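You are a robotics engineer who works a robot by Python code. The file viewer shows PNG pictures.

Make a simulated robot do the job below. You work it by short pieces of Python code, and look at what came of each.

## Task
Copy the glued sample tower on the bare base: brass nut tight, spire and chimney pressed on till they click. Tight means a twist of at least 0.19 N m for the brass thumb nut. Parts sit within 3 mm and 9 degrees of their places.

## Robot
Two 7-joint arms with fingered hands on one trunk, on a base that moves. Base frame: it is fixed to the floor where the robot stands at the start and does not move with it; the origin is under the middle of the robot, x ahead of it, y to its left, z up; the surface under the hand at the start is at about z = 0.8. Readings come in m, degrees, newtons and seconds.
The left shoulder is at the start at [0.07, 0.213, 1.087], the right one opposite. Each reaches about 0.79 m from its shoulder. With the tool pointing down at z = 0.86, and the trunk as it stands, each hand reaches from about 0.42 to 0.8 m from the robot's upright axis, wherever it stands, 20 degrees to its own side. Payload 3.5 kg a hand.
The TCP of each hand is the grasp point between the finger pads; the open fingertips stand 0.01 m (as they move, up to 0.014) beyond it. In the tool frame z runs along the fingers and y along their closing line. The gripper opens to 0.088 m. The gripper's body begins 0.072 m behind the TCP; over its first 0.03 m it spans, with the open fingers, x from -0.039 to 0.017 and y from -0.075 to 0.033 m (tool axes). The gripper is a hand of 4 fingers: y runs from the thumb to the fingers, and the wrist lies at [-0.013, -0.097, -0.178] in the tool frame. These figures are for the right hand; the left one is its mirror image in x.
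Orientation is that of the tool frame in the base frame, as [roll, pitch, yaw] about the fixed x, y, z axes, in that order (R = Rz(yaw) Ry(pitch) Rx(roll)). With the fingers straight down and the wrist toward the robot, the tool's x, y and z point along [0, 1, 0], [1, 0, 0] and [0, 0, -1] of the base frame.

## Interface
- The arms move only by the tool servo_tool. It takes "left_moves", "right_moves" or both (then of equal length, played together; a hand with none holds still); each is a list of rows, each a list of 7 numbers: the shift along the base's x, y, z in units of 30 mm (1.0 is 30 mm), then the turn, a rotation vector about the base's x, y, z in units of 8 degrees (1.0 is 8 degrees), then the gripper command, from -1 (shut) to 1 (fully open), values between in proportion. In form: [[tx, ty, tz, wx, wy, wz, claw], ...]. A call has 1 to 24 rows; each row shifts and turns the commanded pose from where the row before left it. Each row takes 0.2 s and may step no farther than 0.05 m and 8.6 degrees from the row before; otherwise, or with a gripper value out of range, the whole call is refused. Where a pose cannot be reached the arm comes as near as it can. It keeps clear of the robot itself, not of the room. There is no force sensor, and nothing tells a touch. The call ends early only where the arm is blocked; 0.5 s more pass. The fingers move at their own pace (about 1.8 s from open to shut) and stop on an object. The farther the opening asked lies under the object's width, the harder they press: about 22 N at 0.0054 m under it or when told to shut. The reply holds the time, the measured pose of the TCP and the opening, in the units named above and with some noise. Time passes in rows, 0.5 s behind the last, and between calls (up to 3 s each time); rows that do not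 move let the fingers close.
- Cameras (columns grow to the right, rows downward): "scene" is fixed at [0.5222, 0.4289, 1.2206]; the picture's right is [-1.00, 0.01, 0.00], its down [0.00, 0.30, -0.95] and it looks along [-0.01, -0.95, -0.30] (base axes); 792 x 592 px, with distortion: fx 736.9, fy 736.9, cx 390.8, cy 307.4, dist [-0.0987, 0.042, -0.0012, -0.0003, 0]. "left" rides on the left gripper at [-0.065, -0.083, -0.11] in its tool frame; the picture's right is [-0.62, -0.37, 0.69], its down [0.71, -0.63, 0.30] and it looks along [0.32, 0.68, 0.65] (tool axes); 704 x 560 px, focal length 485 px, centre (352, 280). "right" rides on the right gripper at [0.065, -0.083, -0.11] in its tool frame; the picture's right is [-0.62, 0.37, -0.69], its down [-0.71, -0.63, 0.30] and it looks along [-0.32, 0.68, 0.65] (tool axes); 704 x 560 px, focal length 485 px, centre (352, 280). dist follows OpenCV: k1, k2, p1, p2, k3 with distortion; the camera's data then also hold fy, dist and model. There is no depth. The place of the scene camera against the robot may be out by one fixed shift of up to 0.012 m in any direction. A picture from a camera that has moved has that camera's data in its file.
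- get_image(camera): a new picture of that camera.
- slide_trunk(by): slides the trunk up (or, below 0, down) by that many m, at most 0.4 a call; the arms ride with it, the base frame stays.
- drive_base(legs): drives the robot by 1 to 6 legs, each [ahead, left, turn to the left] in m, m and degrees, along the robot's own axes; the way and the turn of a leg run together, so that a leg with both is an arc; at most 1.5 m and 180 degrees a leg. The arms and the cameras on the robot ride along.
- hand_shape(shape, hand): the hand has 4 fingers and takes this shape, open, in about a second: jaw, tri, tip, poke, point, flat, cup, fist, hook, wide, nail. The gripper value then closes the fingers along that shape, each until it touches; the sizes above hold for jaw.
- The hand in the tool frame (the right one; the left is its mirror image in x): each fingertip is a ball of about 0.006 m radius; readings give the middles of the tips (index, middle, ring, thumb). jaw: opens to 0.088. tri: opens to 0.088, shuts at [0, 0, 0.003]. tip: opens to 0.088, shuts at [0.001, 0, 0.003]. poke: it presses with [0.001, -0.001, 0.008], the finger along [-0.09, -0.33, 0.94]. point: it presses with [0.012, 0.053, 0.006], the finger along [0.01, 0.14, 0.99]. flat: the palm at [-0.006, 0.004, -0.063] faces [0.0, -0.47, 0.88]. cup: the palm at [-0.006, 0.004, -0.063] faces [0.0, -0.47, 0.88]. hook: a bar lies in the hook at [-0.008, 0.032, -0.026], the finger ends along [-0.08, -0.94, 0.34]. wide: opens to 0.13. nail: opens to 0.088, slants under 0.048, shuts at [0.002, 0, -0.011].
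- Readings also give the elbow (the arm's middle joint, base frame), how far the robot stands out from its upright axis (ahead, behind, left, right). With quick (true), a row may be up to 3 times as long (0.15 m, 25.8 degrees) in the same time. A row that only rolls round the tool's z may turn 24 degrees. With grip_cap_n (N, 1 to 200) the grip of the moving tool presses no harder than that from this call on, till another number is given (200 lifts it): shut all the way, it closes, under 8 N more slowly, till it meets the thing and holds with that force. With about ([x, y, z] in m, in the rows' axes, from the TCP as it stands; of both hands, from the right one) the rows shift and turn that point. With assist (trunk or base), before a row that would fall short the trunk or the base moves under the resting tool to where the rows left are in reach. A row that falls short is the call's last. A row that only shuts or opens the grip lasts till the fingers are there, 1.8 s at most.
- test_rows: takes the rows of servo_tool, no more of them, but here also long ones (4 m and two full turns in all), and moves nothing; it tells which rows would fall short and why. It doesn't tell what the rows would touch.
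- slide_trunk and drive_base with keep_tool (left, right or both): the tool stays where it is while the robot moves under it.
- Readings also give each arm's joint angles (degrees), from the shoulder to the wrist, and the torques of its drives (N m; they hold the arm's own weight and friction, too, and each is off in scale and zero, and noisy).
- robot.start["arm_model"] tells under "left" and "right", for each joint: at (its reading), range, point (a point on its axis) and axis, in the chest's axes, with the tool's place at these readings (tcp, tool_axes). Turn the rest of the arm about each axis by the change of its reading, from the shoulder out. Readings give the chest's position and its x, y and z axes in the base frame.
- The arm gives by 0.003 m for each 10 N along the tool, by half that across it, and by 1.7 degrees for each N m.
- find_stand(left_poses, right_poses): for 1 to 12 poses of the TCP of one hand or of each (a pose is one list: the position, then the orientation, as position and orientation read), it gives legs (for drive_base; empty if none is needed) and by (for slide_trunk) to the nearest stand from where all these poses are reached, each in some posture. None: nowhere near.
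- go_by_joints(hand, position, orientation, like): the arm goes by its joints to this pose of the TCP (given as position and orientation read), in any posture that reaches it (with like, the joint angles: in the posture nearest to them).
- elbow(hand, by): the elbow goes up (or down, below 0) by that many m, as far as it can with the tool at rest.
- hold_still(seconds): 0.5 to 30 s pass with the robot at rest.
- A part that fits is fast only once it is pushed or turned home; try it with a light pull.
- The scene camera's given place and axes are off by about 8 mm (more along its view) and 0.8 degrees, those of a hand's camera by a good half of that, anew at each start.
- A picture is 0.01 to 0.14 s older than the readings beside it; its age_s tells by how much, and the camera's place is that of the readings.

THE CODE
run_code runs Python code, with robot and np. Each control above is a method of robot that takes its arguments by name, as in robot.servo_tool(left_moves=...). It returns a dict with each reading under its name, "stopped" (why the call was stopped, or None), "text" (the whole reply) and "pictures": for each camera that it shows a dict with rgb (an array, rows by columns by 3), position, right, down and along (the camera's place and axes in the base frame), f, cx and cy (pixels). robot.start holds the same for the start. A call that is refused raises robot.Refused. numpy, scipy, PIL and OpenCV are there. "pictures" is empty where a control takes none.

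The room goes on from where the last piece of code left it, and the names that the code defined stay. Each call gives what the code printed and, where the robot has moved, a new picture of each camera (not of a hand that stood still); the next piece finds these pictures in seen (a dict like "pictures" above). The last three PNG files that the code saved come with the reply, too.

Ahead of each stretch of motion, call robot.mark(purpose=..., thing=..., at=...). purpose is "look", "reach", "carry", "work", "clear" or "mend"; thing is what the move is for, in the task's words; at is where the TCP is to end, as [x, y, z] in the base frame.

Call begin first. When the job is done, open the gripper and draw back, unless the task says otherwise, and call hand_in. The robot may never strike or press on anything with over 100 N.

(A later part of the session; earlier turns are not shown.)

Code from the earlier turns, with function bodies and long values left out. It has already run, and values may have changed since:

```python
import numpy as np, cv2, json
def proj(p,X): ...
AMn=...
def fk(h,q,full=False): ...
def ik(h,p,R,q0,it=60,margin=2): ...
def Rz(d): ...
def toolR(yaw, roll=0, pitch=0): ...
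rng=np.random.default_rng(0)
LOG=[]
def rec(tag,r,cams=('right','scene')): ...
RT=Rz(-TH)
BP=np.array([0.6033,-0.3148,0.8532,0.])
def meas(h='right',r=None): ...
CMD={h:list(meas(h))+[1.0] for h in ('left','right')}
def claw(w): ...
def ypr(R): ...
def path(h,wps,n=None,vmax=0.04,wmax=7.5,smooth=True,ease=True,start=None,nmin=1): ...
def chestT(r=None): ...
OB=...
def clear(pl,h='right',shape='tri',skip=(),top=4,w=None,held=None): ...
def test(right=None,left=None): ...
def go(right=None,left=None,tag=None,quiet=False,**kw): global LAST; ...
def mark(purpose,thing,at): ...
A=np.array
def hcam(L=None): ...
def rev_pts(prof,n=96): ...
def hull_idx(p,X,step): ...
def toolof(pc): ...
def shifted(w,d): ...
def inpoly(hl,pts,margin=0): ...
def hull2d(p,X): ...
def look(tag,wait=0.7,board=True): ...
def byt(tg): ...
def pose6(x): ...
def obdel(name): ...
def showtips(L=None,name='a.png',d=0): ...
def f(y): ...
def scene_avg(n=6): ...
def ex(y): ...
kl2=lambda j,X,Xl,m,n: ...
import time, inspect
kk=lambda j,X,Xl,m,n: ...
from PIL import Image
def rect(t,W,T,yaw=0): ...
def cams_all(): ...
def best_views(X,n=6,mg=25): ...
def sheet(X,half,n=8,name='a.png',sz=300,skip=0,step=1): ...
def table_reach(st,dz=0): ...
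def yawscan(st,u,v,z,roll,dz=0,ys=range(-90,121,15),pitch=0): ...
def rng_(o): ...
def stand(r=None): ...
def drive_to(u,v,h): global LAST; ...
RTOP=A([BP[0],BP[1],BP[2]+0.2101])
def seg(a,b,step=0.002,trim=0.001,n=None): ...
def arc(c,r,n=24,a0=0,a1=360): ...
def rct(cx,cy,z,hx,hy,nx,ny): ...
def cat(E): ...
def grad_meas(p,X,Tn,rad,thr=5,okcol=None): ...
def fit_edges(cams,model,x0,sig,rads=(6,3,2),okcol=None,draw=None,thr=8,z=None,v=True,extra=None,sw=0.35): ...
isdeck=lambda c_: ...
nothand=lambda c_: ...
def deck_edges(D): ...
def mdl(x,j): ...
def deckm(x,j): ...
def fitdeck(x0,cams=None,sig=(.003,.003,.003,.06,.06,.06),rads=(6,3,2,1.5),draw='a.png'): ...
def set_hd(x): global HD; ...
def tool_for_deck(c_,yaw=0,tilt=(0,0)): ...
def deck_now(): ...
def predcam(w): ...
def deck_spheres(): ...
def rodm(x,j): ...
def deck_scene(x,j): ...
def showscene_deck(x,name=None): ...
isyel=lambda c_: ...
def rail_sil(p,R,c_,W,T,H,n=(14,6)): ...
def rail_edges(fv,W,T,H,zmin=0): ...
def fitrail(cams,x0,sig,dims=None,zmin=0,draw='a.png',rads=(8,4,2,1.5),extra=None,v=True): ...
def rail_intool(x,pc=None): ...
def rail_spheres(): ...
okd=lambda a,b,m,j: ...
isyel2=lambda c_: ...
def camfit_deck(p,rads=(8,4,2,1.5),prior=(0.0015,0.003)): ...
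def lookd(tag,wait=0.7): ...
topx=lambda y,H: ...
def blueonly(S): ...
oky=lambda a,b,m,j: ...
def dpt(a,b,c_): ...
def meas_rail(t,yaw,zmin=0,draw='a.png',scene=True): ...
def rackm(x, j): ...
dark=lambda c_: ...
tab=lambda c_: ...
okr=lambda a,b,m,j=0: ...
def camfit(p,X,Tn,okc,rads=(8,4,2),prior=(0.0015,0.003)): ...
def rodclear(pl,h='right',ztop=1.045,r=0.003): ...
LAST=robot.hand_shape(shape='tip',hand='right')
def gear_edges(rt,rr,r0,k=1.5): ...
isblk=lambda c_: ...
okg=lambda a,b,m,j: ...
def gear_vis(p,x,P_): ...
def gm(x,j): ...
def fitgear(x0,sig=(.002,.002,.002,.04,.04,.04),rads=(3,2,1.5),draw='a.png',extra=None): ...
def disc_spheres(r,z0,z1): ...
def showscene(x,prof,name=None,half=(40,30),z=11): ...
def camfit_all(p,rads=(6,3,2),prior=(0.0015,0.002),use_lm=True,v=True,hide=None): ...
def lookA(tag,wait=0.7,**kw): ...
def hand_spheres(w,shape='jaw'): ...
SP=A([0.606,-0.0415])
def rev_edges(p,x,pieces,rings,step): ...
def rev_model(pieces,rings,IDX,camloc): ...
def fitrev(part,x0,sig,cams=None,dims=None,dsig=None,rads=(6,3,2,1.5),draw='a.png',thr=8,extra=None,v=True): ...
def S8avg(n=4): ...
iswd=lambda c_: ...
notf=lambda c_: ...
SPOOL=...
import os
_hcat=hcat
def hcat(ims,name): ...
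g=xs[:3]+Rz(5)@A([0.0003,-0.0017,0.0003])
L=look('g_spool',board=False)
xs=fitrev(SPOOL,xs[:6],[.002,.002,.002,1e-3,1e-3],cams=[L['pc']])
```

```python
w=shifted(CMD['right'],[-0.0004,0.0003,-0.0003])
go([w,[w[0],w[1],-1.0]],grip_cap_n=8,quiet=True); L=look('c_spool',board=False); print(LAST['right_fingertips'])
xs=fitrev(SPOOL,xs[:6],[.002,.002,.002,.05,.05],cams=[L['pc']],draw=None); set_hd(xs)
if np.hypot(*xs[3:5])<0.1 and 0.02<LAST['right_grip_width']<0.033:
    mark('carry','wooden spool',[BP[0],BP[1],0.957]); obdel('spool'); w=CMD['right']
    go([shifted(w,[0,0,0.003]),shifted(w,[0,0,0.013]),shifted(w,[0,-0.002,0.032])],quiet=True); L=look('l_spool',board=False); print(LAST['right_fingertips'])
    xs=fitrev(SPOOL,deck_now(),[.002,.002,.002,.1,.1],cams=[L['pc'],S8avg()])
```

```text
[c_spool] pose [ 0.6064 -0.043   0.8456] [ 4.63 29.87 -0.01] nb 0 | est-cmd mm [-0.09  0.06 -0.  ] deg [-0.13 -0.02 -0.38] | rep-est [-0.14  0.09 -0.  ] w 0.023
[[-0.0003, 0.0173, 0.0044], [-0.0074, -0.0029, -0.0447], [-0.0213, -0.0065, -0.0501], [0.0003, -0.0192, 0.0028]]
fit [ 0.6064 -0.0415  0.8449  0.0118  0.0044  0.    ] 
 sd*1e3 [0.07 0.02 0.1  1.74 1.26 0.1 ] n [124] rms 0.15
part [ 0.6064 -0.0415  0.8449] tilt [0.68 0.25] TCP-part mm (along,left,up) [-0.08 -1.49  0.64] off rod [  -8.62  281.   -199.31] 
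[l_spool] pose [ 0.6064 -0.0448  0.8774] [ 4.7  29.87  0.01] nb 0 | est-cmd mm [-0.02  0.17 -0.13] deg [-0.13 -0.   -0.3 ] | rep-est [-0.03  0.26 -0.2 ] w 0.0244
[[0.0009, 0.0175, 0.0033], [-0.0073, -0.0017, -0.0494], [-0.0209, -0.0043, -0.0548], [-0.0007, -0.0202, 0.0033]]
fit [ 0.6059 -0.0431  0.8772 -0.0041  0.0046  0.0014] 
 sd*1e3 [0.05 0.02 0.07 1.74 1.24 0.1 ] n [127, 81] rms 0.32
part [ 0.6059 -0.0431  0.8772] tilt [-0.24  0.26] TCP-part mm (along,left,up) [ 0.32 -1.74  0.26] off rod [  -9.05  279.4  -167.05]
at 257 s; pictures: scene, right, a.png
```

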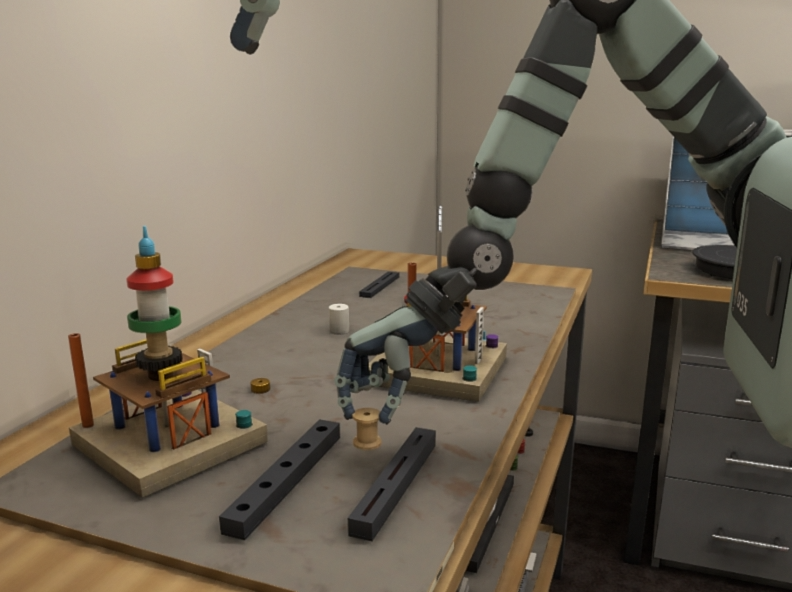

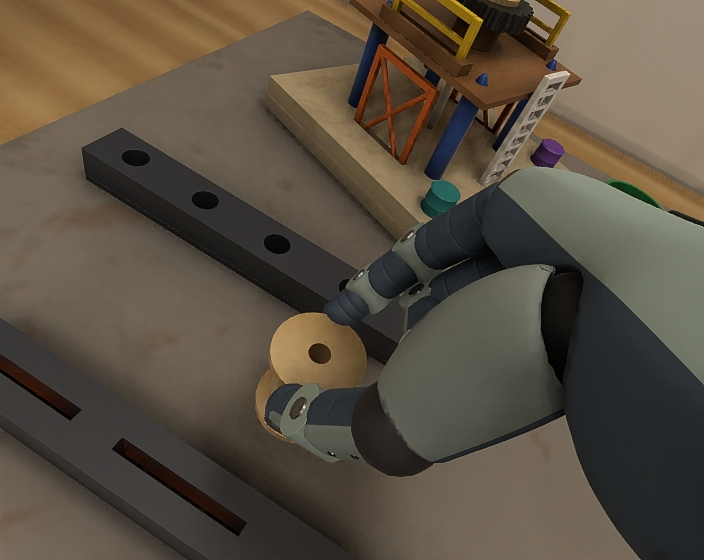

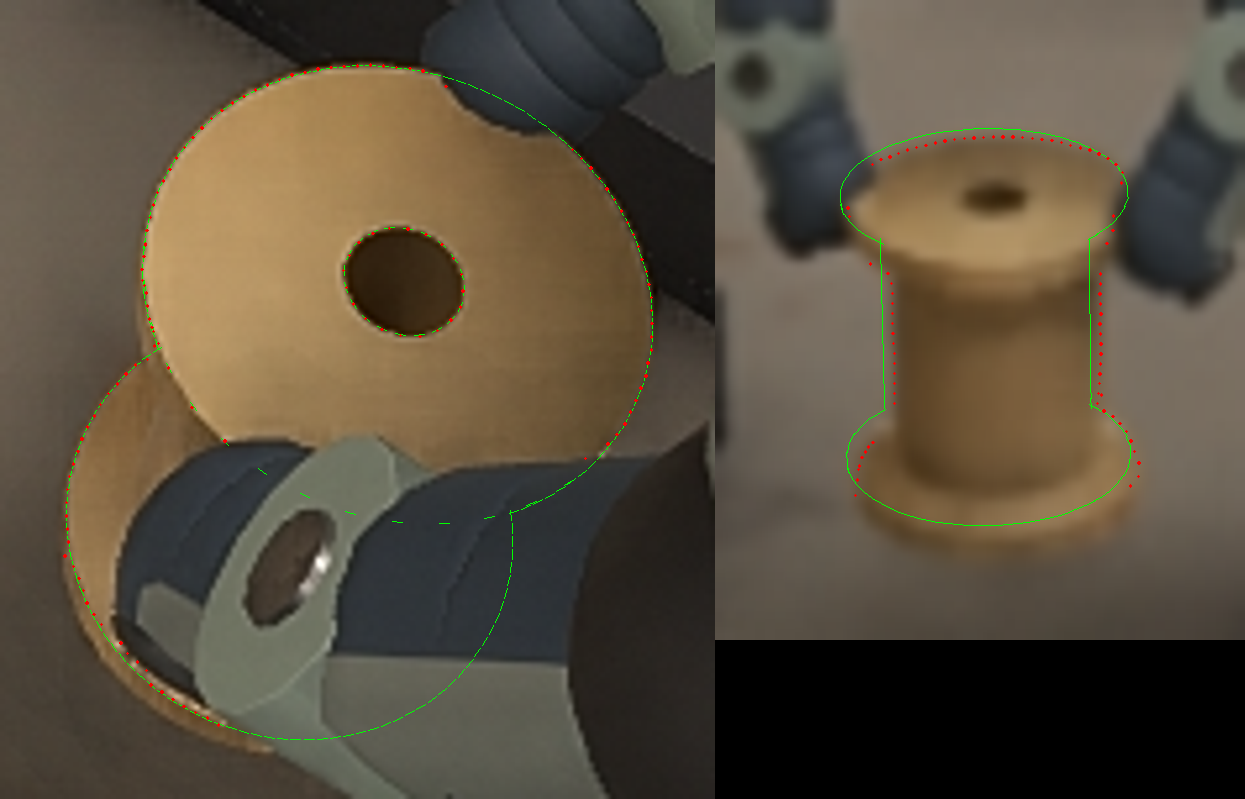

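```python
xs=fitrev(SPOOL,deck_now(),[.002,.002,.002,.1,.1],cams=[L['pc']],draw=None,v=False); set_hd(xs)
hv=tool_for_deck(RTOP+[0,0,0.0385],-8)
pl=path('right',[tool_for_deck([0.606,-0.07,0.97],-1),tool_for_deck([0.61,-0.21,1.095],-5),tool_for_deck(RTOP+[0,0.015,0.047],-8),hv],vmax=0.038)
clear(pl,shape='tip',held=disc_spheres(0.015,-0.034,0),w=0.026,top=4); rodclear(pl)
go(pl,quiet=True); L=lookA('o_spool')
def geo2(part,true_d):
    return part
xs=fitrev(SPOOL,deck_now(),[.002,.002,.002,.1,.1],cams=[L['pc']])
def foot(x,h): Rb,c_=pose6(x[:6]); f=c_-Rb[:,2]*h; print('foot off rod mm',((f-RTOP)*1000).round(2)); return f
foot(xs,0.034); S8,_=showscene(xs,[(0.015,0),(0.015,-0.034)],'b.png',half=(40,42),z=9)
```

```text
part [ 0.6061 -0.0431  0.8769] tilt [-0.82  0.02] TCP-part mm (along,left,up) [ 0.15 -1.75  0.53] off rod [  -8.89  279.42 -167.33] 
n 12 ik 0.2 q [166.  -2. -52. 118. -59. -18.  13.] clear mm: [('rod', 7, 12, 64), ('floor', 38, 1, 61), ('deck', 124, 1, 51), ('railL', 125, 1, 51)]
rod clearance (forearm,hand): [(138, 145), (133, 141), (132, 139), (130, 126), (130, 112), (136, 105), (148, 96), (162, 82), (170, 67), (174, 51), (180, 31), (181, 25)] elbow [ 0.321 -0.294  1.369]
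  camfit n deck/board/lm 81 31 2 d mm [-0.39  0.23 -0.18] deg [ 0.05  0.   -0.02] deck mm [ 0.16 -0.05] deg 0.08
[o_spool] pose [ 0.6145 -0.325   1.083 ] [-3.9  30.06  0.86] | est-cmd mm [-0.56 -0.75 -0.3 ] deg [ 0.1  -0.09 -0.09] w 0.0253 q [166.  77.  52. 117.  71. -14. -21.]
fit [ 0.6146 -0.3228  1.083   0.0324 -0.0193 -0.1412] 
 sd*1e3 [0.07 0.02 0.1  1.64 1.13 0.1 ] n [131] rms 0.17
part [ 0.6146 -0.3228  1.083 ] tilt [ 1.86 -1.1 ] TCP-part mm (along,left,up) [-0.02 -2.22 -0.06] off rod [-0.33 -0.3  38.79] 
foot off rod mm [-1.43  0.36  4.81]
at 260 s; pictures: scene, right, a.png, b.png
```

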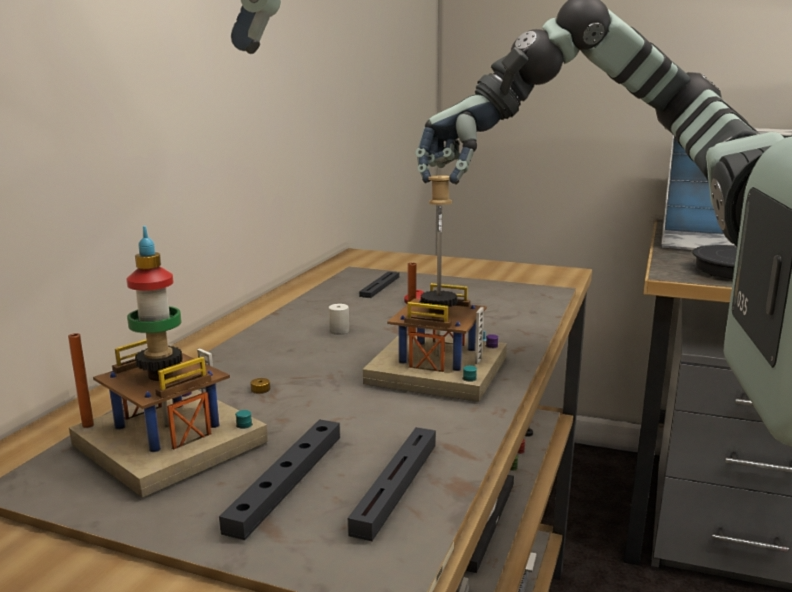

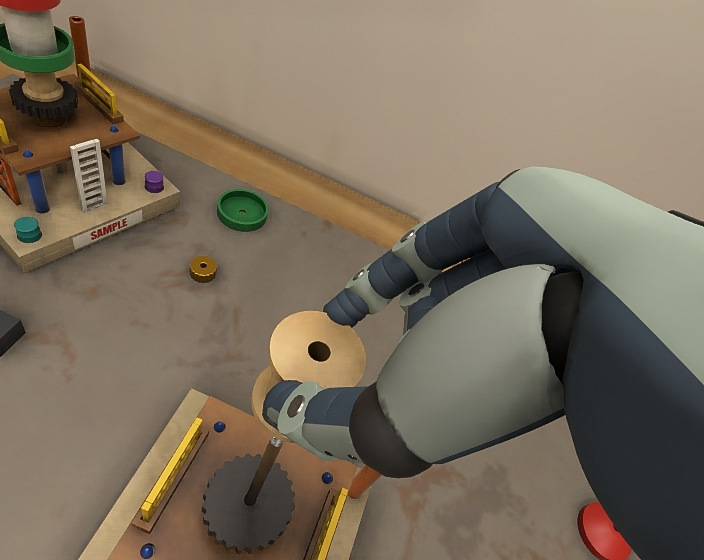

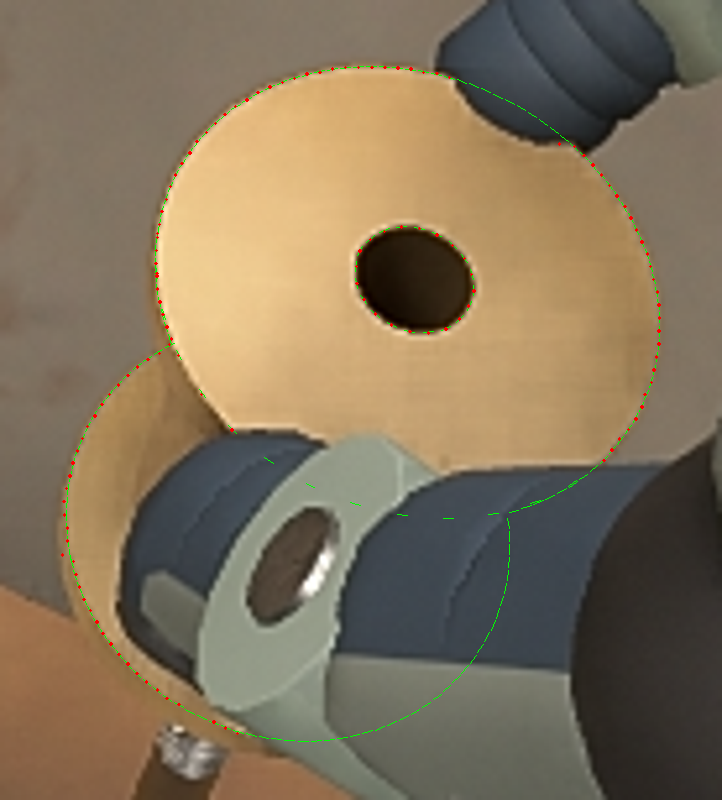

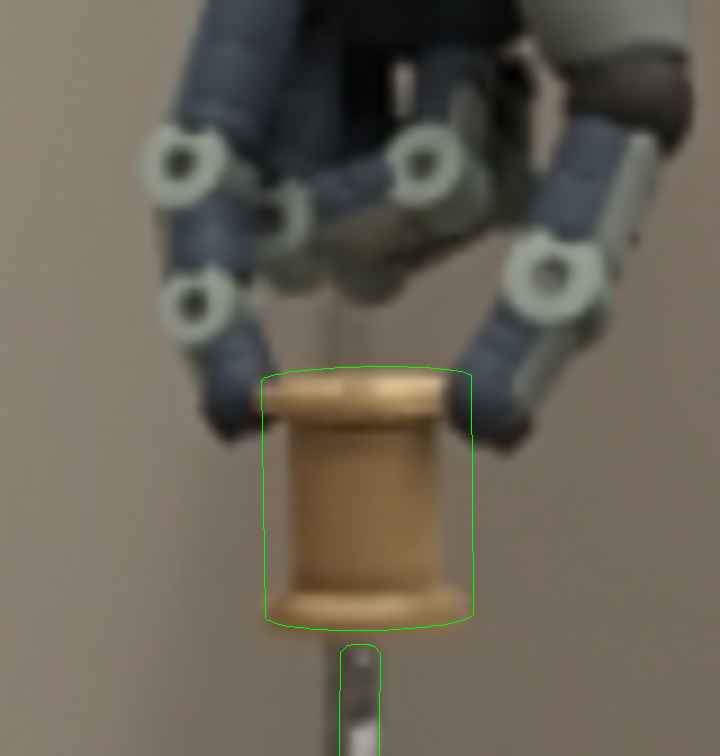

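```python
def fitrev(part,x0,sig,cams=None,dims=None,dsig=None,rads=(6,3,2,1.5),draw='a.png',thr=8,extra=None,v=False):
    cams=cams or [LOG[-1]['pc'],S8avg()]; d0=A(dims if dims is not None else part['d'],float); nd=len(d0) if dsig is not None else 0
    xin=np.r_[x0[:6],d0[:nd]]; x=xin.copy(); sg=np.r_[sig[:5],1e-4,dsig if nd else []]; dd=lambda y:y[6:] if nd else d0
    isS=[p.get('dist') is not None for p in cams]; G_=[part.get('geoS',part['geo']) if s_ else part['geo'] for s_ in isS]
    for it,rad in enumerate(rads):
        Rb,c_=pose6(x[:6]); pre=[(rev_edges(p,x,*G_[j](dd(x)),1.0 if isS[j] else 2.5),Rb.T@(p['position']-c_)) for j,p in enumerate(cams)]
        def md(y,j):
            pcs,rg_=G_[j](dd(y)); P_,T_=rev_model(pcs,[] if isS[j] else rg_,pre[j][0],pre[j][1]); Rb,c_=pose6(y[:6]); return P_@Rb.T+c_,T_@Rb.T
        okc=lambda a,b,m,j:part['col'][int(isS[j])](a,b)
        last=it==len(rads)-1
        x=fit_edges(cams,md,x,sg*1e3,rads=(rad,),okcol=okc,draw=draw if last else None,thr=thr,v=v and last,extra=lambda y:np.r_[(y-xin)/sg,extra(y) if extra else []])
    tp,tR=toolof(LOG[-1]['pc'])
    print('part',x[:3].round(4),'tilt',np.degrees(x[3:5]).round(2),'TCP-part mm (along,left,up)',(Rz(-ypr(tR)[0])@(tp-x[:3])*1000).round(2),'off rod',((x[:3]-RTOP)*1000).round(2),(x[6:]*1000).round(2) if nd else '')
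    return x
SPOOL['geoS']=lambda d:([[(0.015,0),(0.015,-0.003)],[(0.011,-0.003),(0.011,-0.031)],[(0.015,-0.031),(0.015,-0.034)]],[])
xs=fitrev(SPOOL,xs,[.002,.002,.002,.1,.1],v=True); foot(xs,0.034); set_hd(xs)
yS=np.degrees(xs[5]); w=tool_for_deck(RTOP+[0,0,0.0358],yS)
go([shifted(w,[0,0,0.001]),w],quiet=True); L=lookA('p_spool'); xs=fitrev(SPOOL,deck_now(),[.002,.002,.002,.1,.1],draw='b.png'); foot(xs,0.034)
```

```text
fit [ 0.615  -0.3228  1.0824  0.0355 -0.0207 -0.1412] 
 sd*1e3 [0.05 0.02 0.06 1.7  1.13 0.1 ] n [130, 79] rms 0.27
part [ 0.615  -0.3228  1.0824] tilt [ 2.04 -1.19] TCP-part mm (along,left,up) [-0.41 -2.28  0.52] off rod [ 0.06 -0.26 38.21] 
foot off rod mm [-1.15  0.44  4.24]
  camfit n deck/board/lm 95 25 2 d mm [ 0.12  0.26 -1.04] deg [ 0.01  0.03 -0.01] deck mm [ 0.13 -0.03] deg 0.15
[p_spool] pose [ 0.6145 -0.3254  1.0811] [-2.78 28.87 -1.42] | est-cmd mm [ 0.15 -0.69  0.57] deg [-0.13  0.13 -0.01] w 0.0253 q [163.  78.  56. 119.  72. -12. -21.]
part [ 0.6151 -0.3232  1.0806] tilt [-0.01  0.07] TCP-part mm (along,left,up) [-0.45 -2.26  0.54] off rod [ 0.14 -0.7  36.37] 
foot off rod mm [ 0.14 -0.74  2.37]
at 261 s; pictures: scene, a.png, b.png
```

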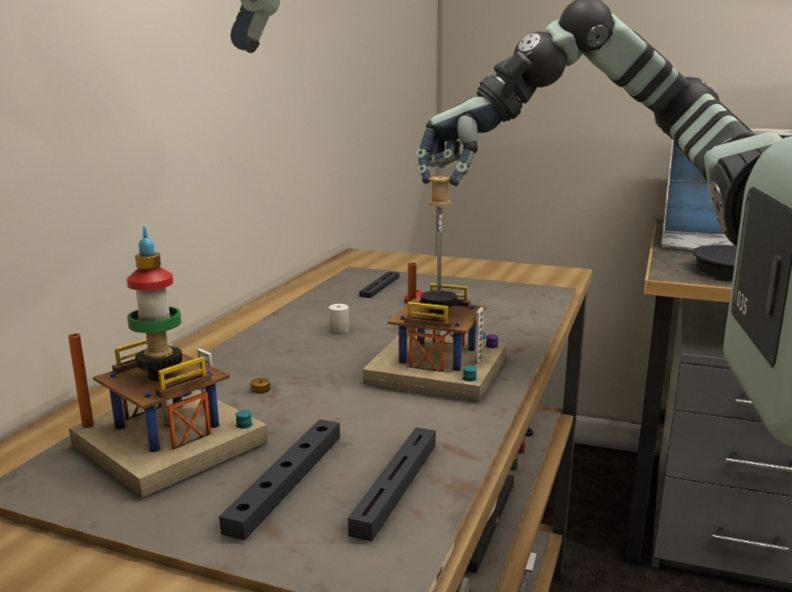

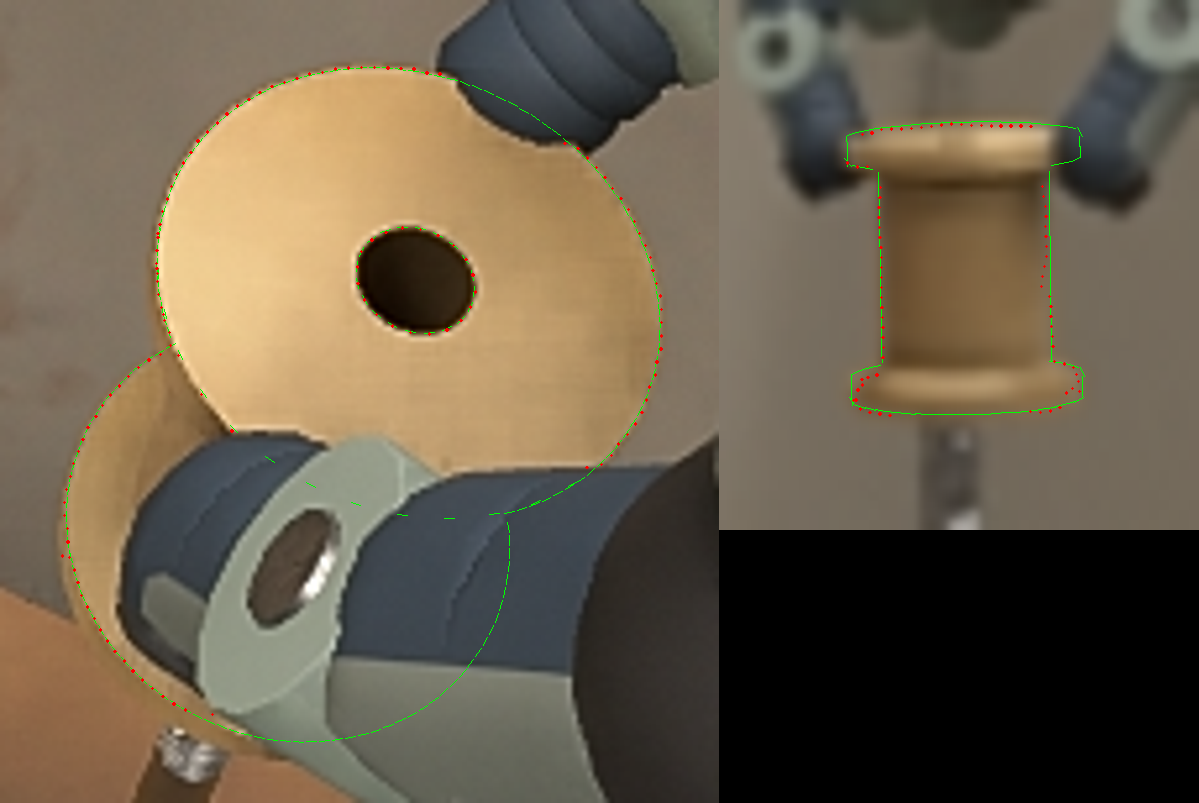

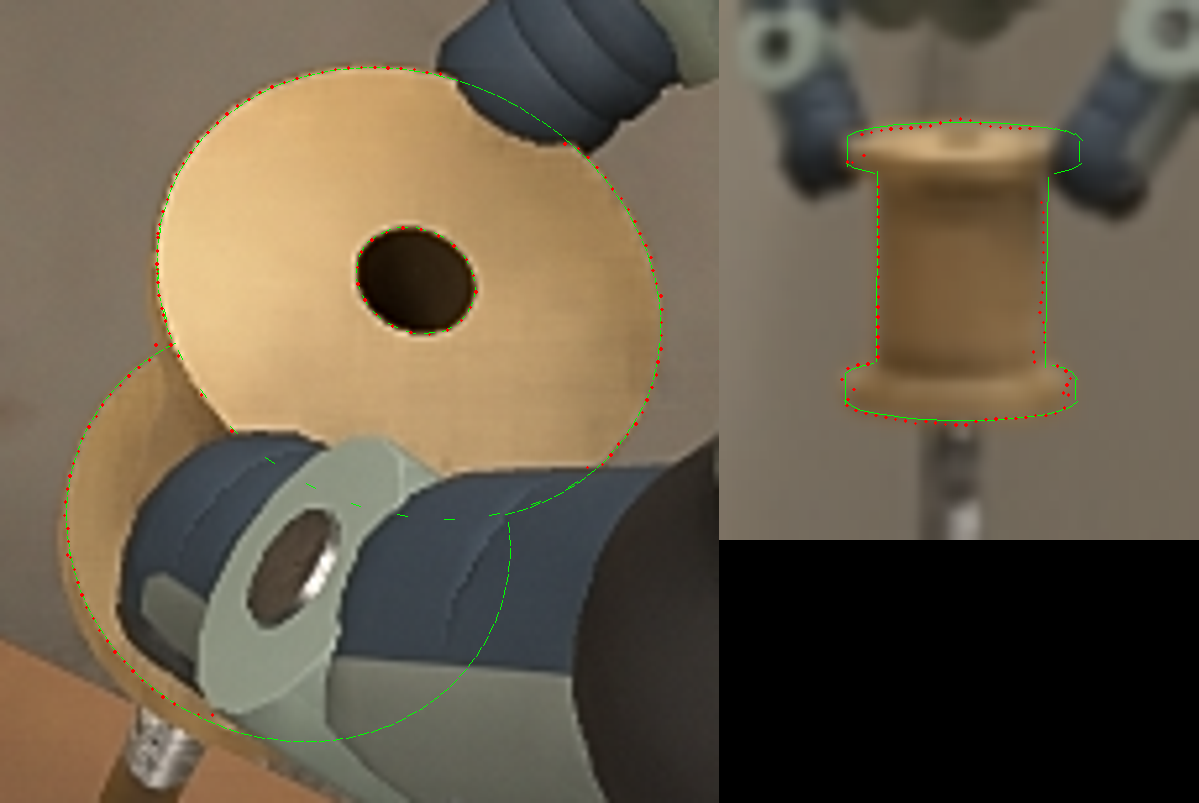

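```python
def thread(part,x,h,zseat,gain=0.85,first=0.010,tag='',mid=True,cams=None):
    """held part (origin at its top, height h) goes on the rod and down till its top is at zseat"""
    set_hd(x); yw=np.degrees(x[5]); f=foot(x,h); t0=A([f[0]+gain*(RTOP[0]-f[0]),f[1]+gain*(RTOP[1]-f[1]),x[2]-0.0004]); w=tool_for_deck(t0,yw); gap=f[2]-RTOP[2]
    go([w]+[shifted(w,[0,0,-d_]) for d_ in (gap*0.8,gap+0.0022,gap+0.0055,gap+first)],quiet=True); L=lookA('i_'+tag)
    x0=deck_now(); x=fitrev(part,x0,[.002,.002,.002,.1,.1],cams=[L['pc']],draw='a.png'); f=foot(x,h)
    moved=np.degrees(np.hypot(*(x[3:5]-x0[3:5]))); dz=x[2]-x0[2]; print('moved in grip deg',round(moved,2),'mm',round(dz*1000,2))
    return x,(moved<2.5 and abs(dz)<0.0015 and f[2]<RTOP[2]-first+0.002)
def slide_down(part,x,ztop,tag,vmax=0.011):
    set_hd(x); yw=np.degrees(x[5]); wa=tool_for_deck([RTOP[0],RTOP[1],x[2]-0.004],yw); wc=tool_for_deck([RTOP[0],RTOP[1],ztop],yw)
    go([wa]+path('right',[wc],start=wa,vmax=vmax),quiet=True); L=lookA('d_'+tag); return fitrev(part,deck_now(),[.002,.002,.002,.1,.1],cams=[L['pc']],draw='b.png')
xs,ok=thread(SPOOL,xs,0.034,0.9564,tag='spool')
if ok: xs=slide_down(SPOOL,xs,0.9572,'spool')
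```

```text
foot off rod mm [ 0.14 -0.74  2.37]
  camfit n deck/board/lm 85 28 2 d mm [-0.73  0.54 -2.08] deg [ 0.02 -0.04 -0.01] deck mm [-0.03 -0.1 ] deg 0.06
[i_spool] pose [ 0.6145 -0.3251  1.0686] [-2.85 28.91 -1.41] | est-cmd mm [ 0.02 -0.27  0.27] deg [-0.03 -0.01 -0.07] w 0.0249 q [158.  80.  60. 120.  73. -10. -22.]
part [ 0.6144 -0.323   1.0684] tilt [-0.34 -0.74] TCP-part mm (along,left,up) [ 0.11 -2.18  0.21] off rod [-0.53 -0.43 24.19] 
foot off rod mm [-0.32  0.01 -9.8 ]
moved in grip deg 0.83 mm 0.33
  camfit n deck/board/lm 82 27 2 d mm [ 0.31 -1.02  0.06] deg [ 0.02 -0.05 -0.11] deck mm [ 0.15 -0.25] deg 0.1
[d_spool] pose [ 0.6148 -0.3243  0.9576] [-3.02 28.28 -1.  ] | est-cmd mm [-0.14  0.41  0.16] deg [0.13 0.06 0.04] w 0.0249 q [149.  90.  50. 128.  62.   4. -28.]
part [ 0.6145 -0.3222  0.9579] tilt [-0.25  1.05] TCP-part mm (along,left,up) [ 0.44 -2.06 -0.33] off rod [ -0.47   0.31 -86.3 ]
at 265 s; pictures: scene, right, a.png, b.png
```

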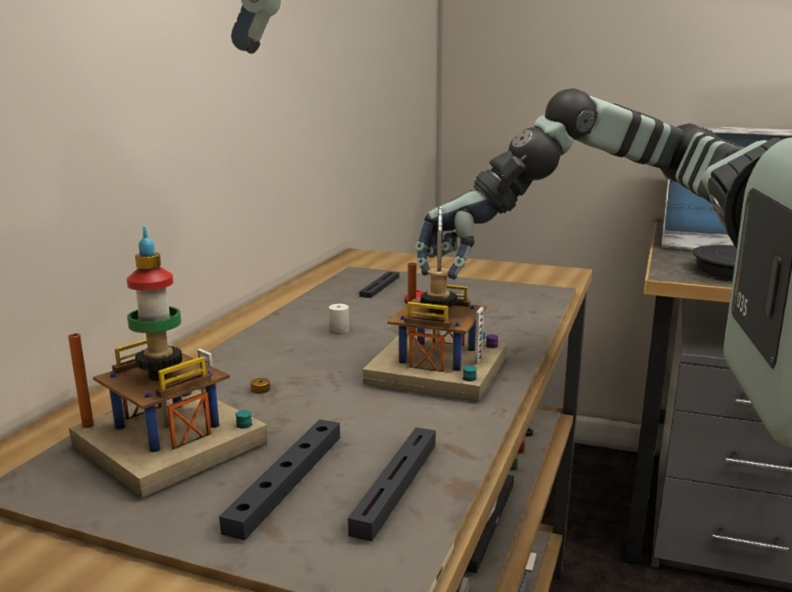

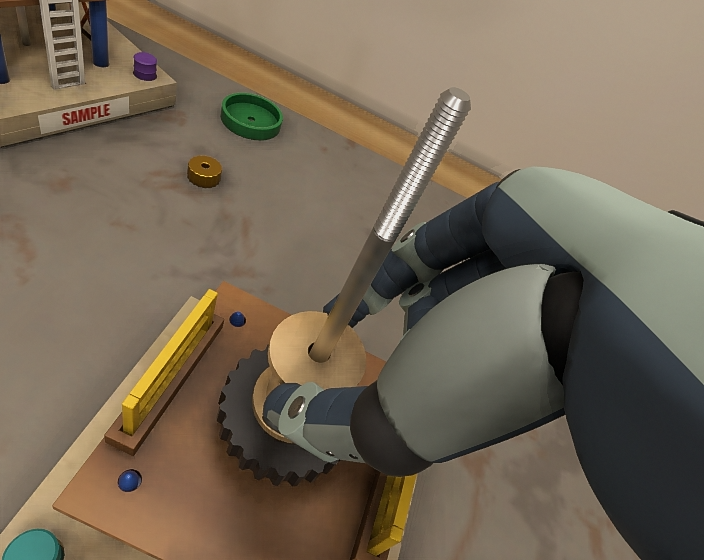

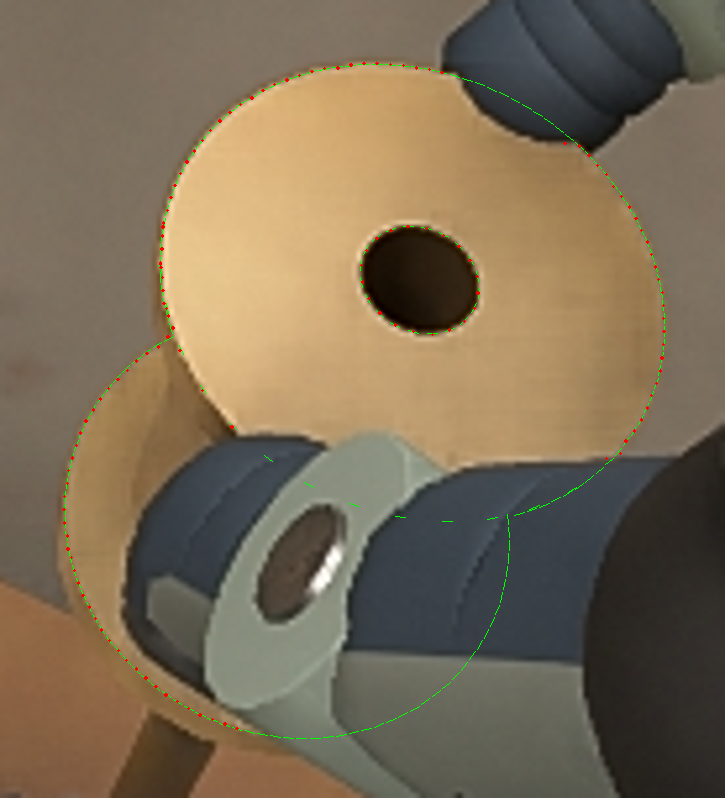

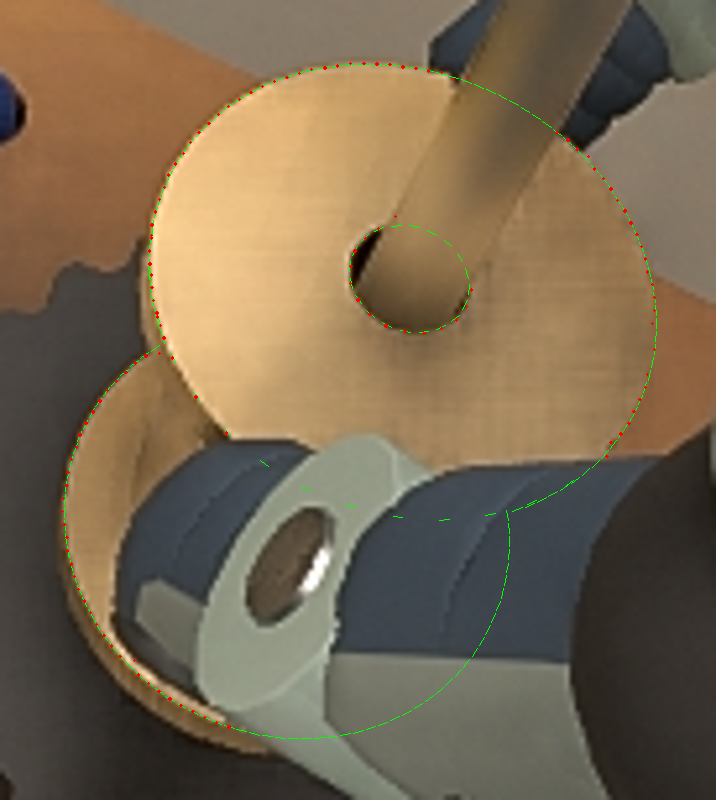

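```python
DI=A([0.9166,-0.1744]); cp,cR=chestT(); q0=A(LAST['right_joint angles']); pts=fk('right',q0,True)[2]; print('joints',(pts@cR.T+cp).round(3),'elbow',RT@LAST['right_elbow'])
def swivel_scan(p,R,n=60):
    sols=[]
    for k in range(n):
        q,e=ik('right',cR.T@(p-cp),cR.T@R,rng.uniform(AMn['right']['rng'][:,0],AMn['right']['rng'][:,1]))
        if e<1e-3:
            pts=fk('right',q,True)[2]@cR.T+cp; el,wr=pts[3],pts[5]; X=np.vstack([wr+np.linspace(0,1,20)[:,None]*(el-wr),el+np.linspace(0,1,10)[:,None]*(pts[1]-el)])
            sols.append((round(float(np.hypot(np.hypot(X[:,0]-BP[0],X[:,1]-BP[1]),np.maximum(X[:,2]-1.045,0)).min()*1000)),el.round(2).tolist(),q.round().astype(int).tolist()))
    sols.sort(); return sols
for yw in (-30,-45,-58):
    s_=swivel_scan(np.r_[DI,0.821],toolR(yw,30)); print(yw,len(s_),s_[:1],s_[len(s_)//2:len(s_)//2+1],s_[-1:])
```

```text
joints [[ 0.217 -0.231  1.087]
 [ 0.228 -0.297  1.087]
 [ 0.244 -0.384  1.088]
 [ 0.306 -0.583  1.099]
 [ 0.467 -0.44   1.161]
 [ 0.509 -0.412  1.109]
 [ 0.544 -0.393  1.071]] elbow [ 0.3059 -0.584   1.1005]
-30 32 [(49, [0.51, -0.31, 1.01], [70, 15, 133, 32, 31, 38, -71])] [(71, [0.52, -0.27, 1.09], [96, 7, 26, 37, 20, -9, 22])] [(113, [0.5, -0.21, 1.01], [70, -12, -139, 31, -34, 34, 170])]
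-45 31 [(73, [0.52, -0.28, 1.02], [75, 12, 118, 29, 33, 44, -47])] [(109, [0.52, -0.23, 1.08], [94, -1, 19, 31, 30, -11, 40])] [(134, [0.51, -0.2, 1.09], [94, -13, -34, 39, -6, -18, 91])]
-58 33 [(103, [0.51, -0.26, 1.0], [69, 5, 136, 29, 7, 61, -69])] [(125, [0.51, -0.22, 1.04], [84, -10, -68, 13, -27, -34, 137])] [(147, [0.5, -0.19, 1.06], [90, -14, -34, 29, 4, -32, 98])]
at 265 s; pictures: none, as the robot has not moved
```

```python
def worst_rod(pl,zmin=1.04,ztop=1.045):
    cp,cR=chestT(); q=A(LAST['right_joint angles']); pts=fk('right',q,True)[2]@cR.T+cp; sh=pts[1]; l1=np.linalg.norm(pts[3]-sh); l2=np.linalg.norm(pts[5]-pts[3]); p0,R0_=meas('right'); wl=R0_.T@(pts[5]-p0); o=[]
    for p,R,c_ in pl:
        wr=p+R@wl; d=np.linalg.norm(wr-sh); a=(wr-sh)/d; s=(l1**2-l2**2+d**2)/(2*d); r=np.sqrt(max(l1**2-s**2,0)); e1=np.cross(a,[0,0,1.]); e1/=np.linalg.norm(e1); e2=np.cross(e1,a); best=9
        for th in np.radians(np.arange(0,360,10)):
            el=sh+a*s+r*(np.cos(th)*e1+np.sin(th)*e2)
            if el[2]<min(zmin,(sh+a*s)[2]-0.005): continue
            X=np.vstack([wr+np.linspace(0,1,20)[:,None]*(el-wr),el+np.linspace(0,1,10)[:,None]*(sh-el)]); best=min(best,np.hypot(np.hypot(X[:,0]-BP[0],X[:,1]-BP[1]),np.maximum(X[:,2]-ztop,0)).min())
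        o.append(int(best*1000-50))
    print('worst forearm clearance',o)
OB['spoolT']=(BP[0],BP[1],0.015,0.9564)
p,R,c_=CMD['right']; p=p+[0,0,-0.0008]; o=claw(0.042); st0=[p,R,o]
hv=[np.r_[DI,0.858],toolR(-54,30),claw(0.066)]
pl=[[p,R,c_],st0,[p+[0,-0.002,0.008],R,o]]; st1=pl[-1]
pl+=path('right',[(p+[0,-0.008,0.07],None,o),(A([0.618,-0.325,1.09]),toolR(-8,30),None),(A([0.73,-0.23,1.10]),toolR(-32,30),claw(0.055)),(A([0.87,-0.178,1.02]),toolR(-53,30),claw(0.066)),(A([0.912,-0.175,0.91]),toolR(-54,30),None),hv],start=st1,vmax=0.044)
clear(pl[2:],shape='tip',top=7); rodclear(pl); worst_rod(pl); test(pl[:24])
```

```text
n 16 ik 0.2 q [ 90.  -7.  19.  14.  43. -21.  37.] clear mm: [('spoolT', 5, 1, 26), ('rod', 14, 4, 26), ('dish', 23, 16, 26), ('gearT', 27, 1, 26), ('sample', 34, 14, 53), ('floor', 38, 16, 26), ('hub', 40, 1, 26)]
rod clearance (forearm,hand): [(98, -4), (98, 16), (103, 16), (115, 16), (143, 16), (166, 20), (169, 39), (158, 65), (154, 88), (153, 115), (144, 128), (136, 144), (130, 168), (117, 181), (97, 179), (83, 181), (85, 187), (84, 189)] elbow [ 0.508 -0.202  1.059]
worst forearm clearance [73, 73, 75, 83, 88, 88, 88, 107, 97, 66, 41, 24, 23, 32, 37, 54, 73, 73]
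every row is in reach
right fingertips at the last pose, as now bent (base frame): [[0.801, -0.507, 0.857], [0.765, -0.497, 0.898], [0.75, -0.5, 0.896], [0.792, -0.471, 0.857]]
at 265 s; pictures: scene
```

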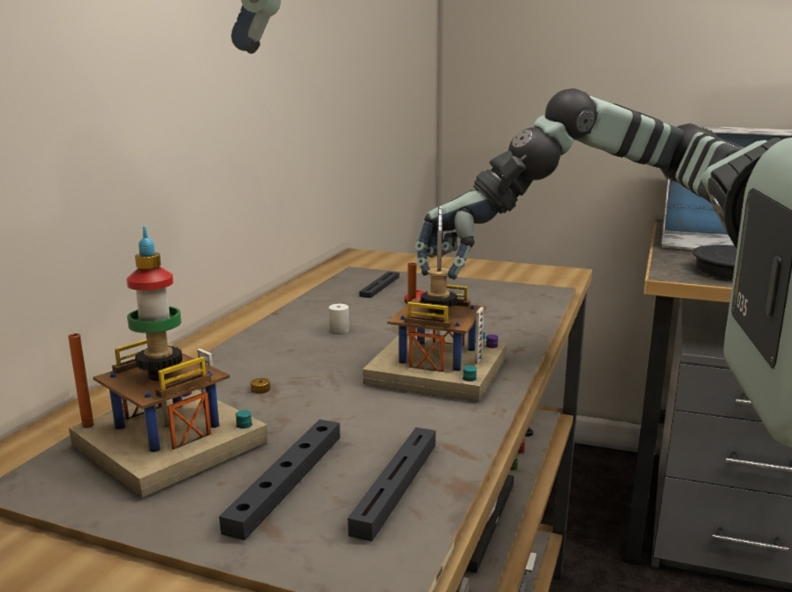

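```python
mark('clear','wooden spool',pl[6][0]); go(pl[:7],quiet=True); rec('rel_spool',LAST); LOG[-1]['pc']=hcam(); print(RT@LAST['right_elbow'])
hv=[np.r_[DI,0.856],toolR(-51,30),claw(0.066)]
pl=path('right',[(A([0.73,-0.225,1.10]),toolR(-34,30),claw(0.055)),(A([0.87,-0.172,1.02]),toolR(-53,30),claw(0.066)),(A([0.912,-0.174,0.91]),toolR(-52,30),None),hv],vmax=0.044); worst_rod(pl)
mark('reach','green dish',np.r_[DI,0.821]); go(pl); L=look('h_dish',board=False)
```

```text
[ 0.3424 -0.5547  1.1901]
worst forearm clearance [96, 114, 65, 42, 28, 25, 34, 47, 55, 75, 69, 68]
t271.5 right at [ 0.92   -0.1733  0.8562] ypr [-50.9  29.8  -0.3] err mm [3.4 1.1 0.2] deg [-0.33 -0.01 -0.05] w 0.0669 
  q [91.4, -4.4, 34.4, 16.3, 46.3, -10.5, 24.5] tq [18.33, -0.08, 0.26, -4.65, -0.41, 0.44, 0.08] elb [ 0.511 -0.211  1.07 ] chest [ 0.1282 -0.0995  1.086 ]
[h_dish] pose [ 0.9175 -0.174   0.8557] [-51.02  29.96  -0.27] nb 0 | est-cmd mm [ 0.94  0.39 -0.29] deg [-0.21 -0.11 -0.16] | rep-est [ 1.41  0.58 -0.43] w 0.0669
at 272 s; pictures: scene, right
```

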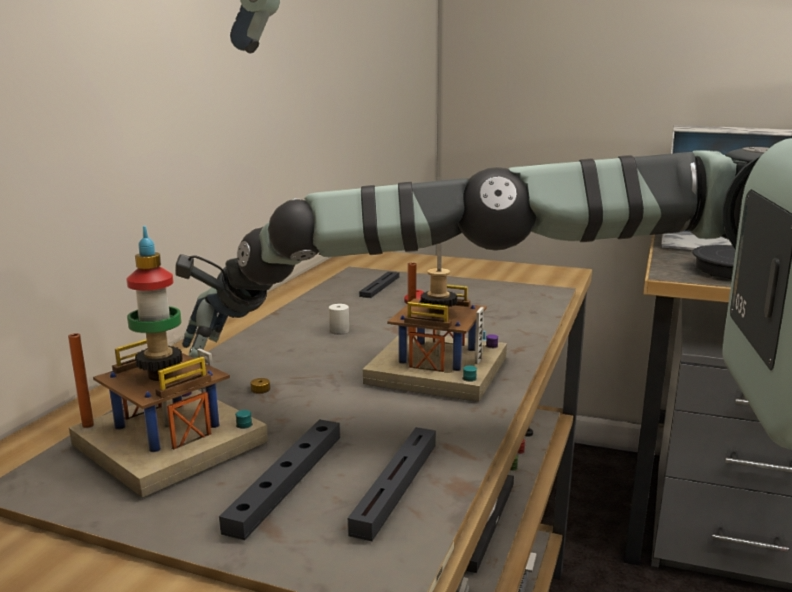

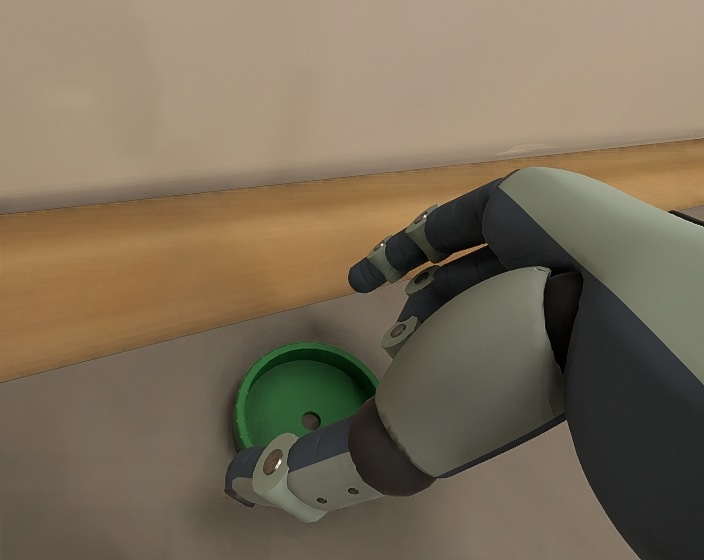

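```python
isgr=lambda c_:(c_[:,1]>1.35*c_[:,0])&(c_[:,1]>1.25*c_[:,2])
ntf=lambda c_:isgr(c_)|notf(c_)
DISH=dict(geo=lambda d:([[(d[0],0),(d[0],-d[1])]],[(d[2],0,0,360,50),(d[4],-d[3],0,360,16),(d[0],0,-75,75,20)]),d=[0.028,0.013,0.025,0.010,0.0035],
  col=(lambda a,b:(isgr(a)|isgr(b))&ntf(a)&ntf(b),lambda a,b:(isgr(a)^isgr(b))&ntf(a)&ntf(b)))
xd=fitrev(DISH,np.r_[DI,0.8231,0,0,0],[.003,.003,.001,1e-3,1e-3],dsig=[.001,.002,.001,.002,.0005],cams=[L['pc'],byt('d_gear')['pc'],byt('d_spool')['pc']],rads=(8,4,2,1.5),v=True)
```

```text
fit [ 0.9129 -0.1761  0.8224  0.0014  0.0005  0.      0.0268  0.0114  0.026   0.0074  0.0032] 
 sd*1e3 [0.06 0.03 0.05 0.93 0.89 0.1  0.03 0.08 0.05 0.1  0.07] n [75, 123, 128] rms 0.44
part [ 0.9129 -0.1761  0.8224] tilt [0.08 0.03] TCP-part mm (along,left,up) [ 1.24  4.93 33.28] off rod [ 297.95  146.37 -221.79] [26.78 11.4  26.04  7.44  3.22]
at 272 s; pictures: a.png
```

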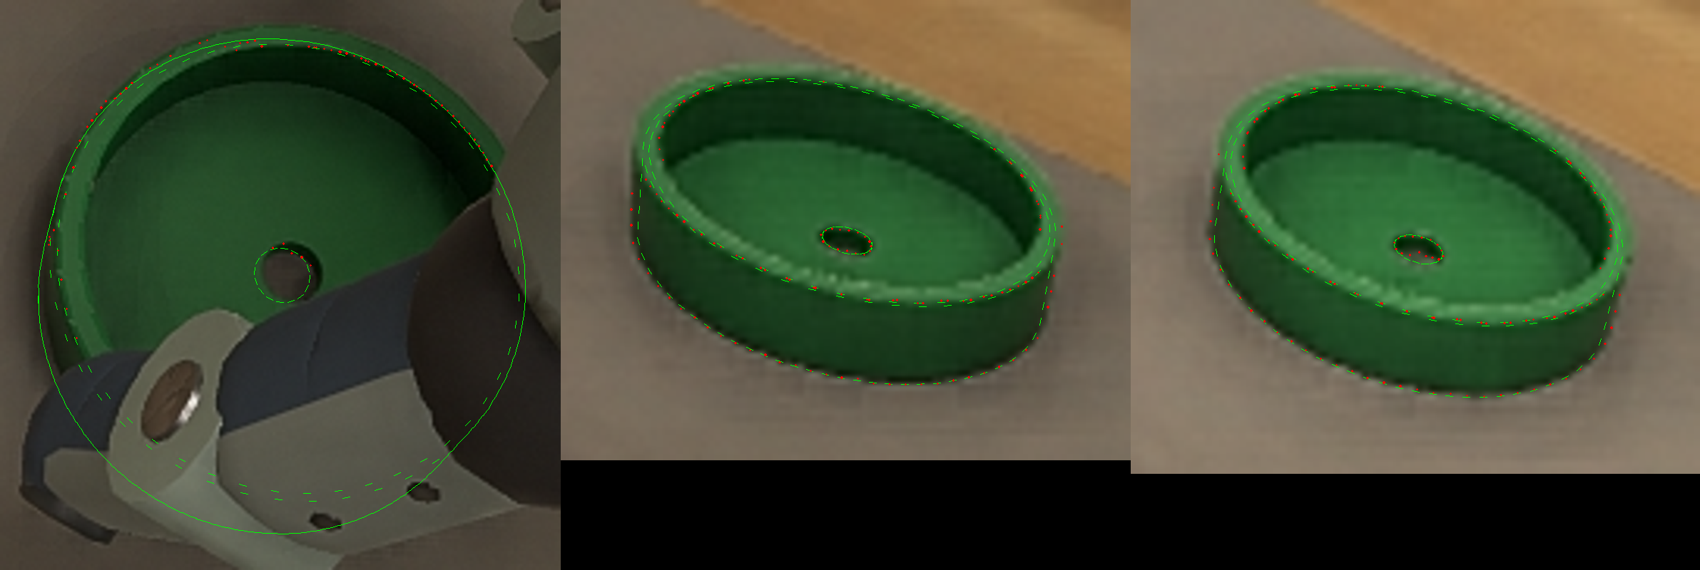

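```python
def chan(p,f,ok=None):
    c_=p['rgb'].astype(float); q=dict(p); a=np.clip(f(c_),0,255); flat=c_.reshape(-1,3)
    bad=~(ok(flat) if ok else notf(flat)).reshape(a.shape); bad=cv2.dilate(cv2.erode(bad.astype(np.uint8),np.ones((2,2),np.uint8)),np.ones((3,3),np.uint8))
    q['rgb']=np.stack([a,6*bad,0*a],-1).astype(np.uint8); return q
fgr=lambda c_:40+3.0*(c_[...,1]-c_[...,0])*70/(c_[...,1]+c_[...,0]+10)*1.6
colch=lambda lo,hi:(lambda a,b:(np.minimum(a[:,0],b[:,0])<lo)&(np.maximum(a[:,0],b[:,0])>hi)&(a[:,1]<1)&(b[:,1]<1))
grn=lambda p:chan(p,fgr,lambda c_:(c_[:,1]>1.12*c_[:,0])&(c_[:,1]>1.12*c_[:,2])|notf(c_))
DISH=dict(geo=lambda d:([[(d[0],0),(d[0],-d[1])]],[(d[3],-d[2],-80,80,10),(d[3],-d[1],100,260,10)]),d=[0.028,0.013,0.010,0.0035],col=(colch(75,105),colch(75,95)))
for cams in ([grn(byt('d_gear')['pc'])],[grn(byt('d_spool')['pc'])],[grn(byt('d_deck')['pc'])]):
    xd=fitrev(dict(DISH,geo=lambda d:([[(d[0],0),(d[0],-d[1])]],[])),np.r_[DI,0.8231,0,0,0],[.003,.003,.002,1e-3,1e-3],dsig=[.001,.002,1e-5,1e-5],cams=cams,rads=(8,4,2,1.5),draw=None,extra=lambda y:[(y[2]-y[7]-0.8101)/0.0001])
xd=fitrev(DISH,np.r_[DI,0.8231,0,0,0],[.004,.004,.002,1e-3,1e-3],cams=[grn(L['pc'])],rads=(10,6,3,1.5),v=True,dsig=[.001,1e-5,.002,.0003],extra=lambda y:[(y[2]-0.8231)/0.0003])
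```

```text
part [ 0.9157 -0.1749  0.8207] tilt [ 0.01 -0.01] TCP-part mm (along,left,up) [ 0.44  1.98 34.97] off rod [ 300.75  147.61 -223.49] [27.41 10.63 10.    3.5 ]
part [ 0.9162 -0.175   0.8214] tilt [0. 0.] TCP-part mm (along,left,up) [ 0.1   1.63 34.29] off rod [ 301.24  147.56 -222.8 ] [27.72 11.32 10.    3.5 ]
part [ 0.9149 -0.1746  0.8206] tilt [ 0.01 -0.01] TCP-part mm (along,left,up) [ 1.19  2.42 35.13] off rod [ 299.94  147.91 -223.64] [27.49 10.48 10.    3.5 ]
fit [ 0.9143 -0.1775  0.8231  0.0001  0.0003 -0.      0.0267  0.013   0.0042  0.0025] 
 sd*1e3 [0.18 0.14 0.3  1.   1.   0.1  0.15 0.01 0.52 0.16] n [73] rms 0.35
part [ 0.9143 -0.1775  0.8231] tilt [0.   0.02] TCP-part mm (along,left,up) [-0.66  4.75 32.62] off rod [ 299.29  145.01 -221.13] [26.65 13.    4.21  2.55]
at 272 s; pictures: a.png
```

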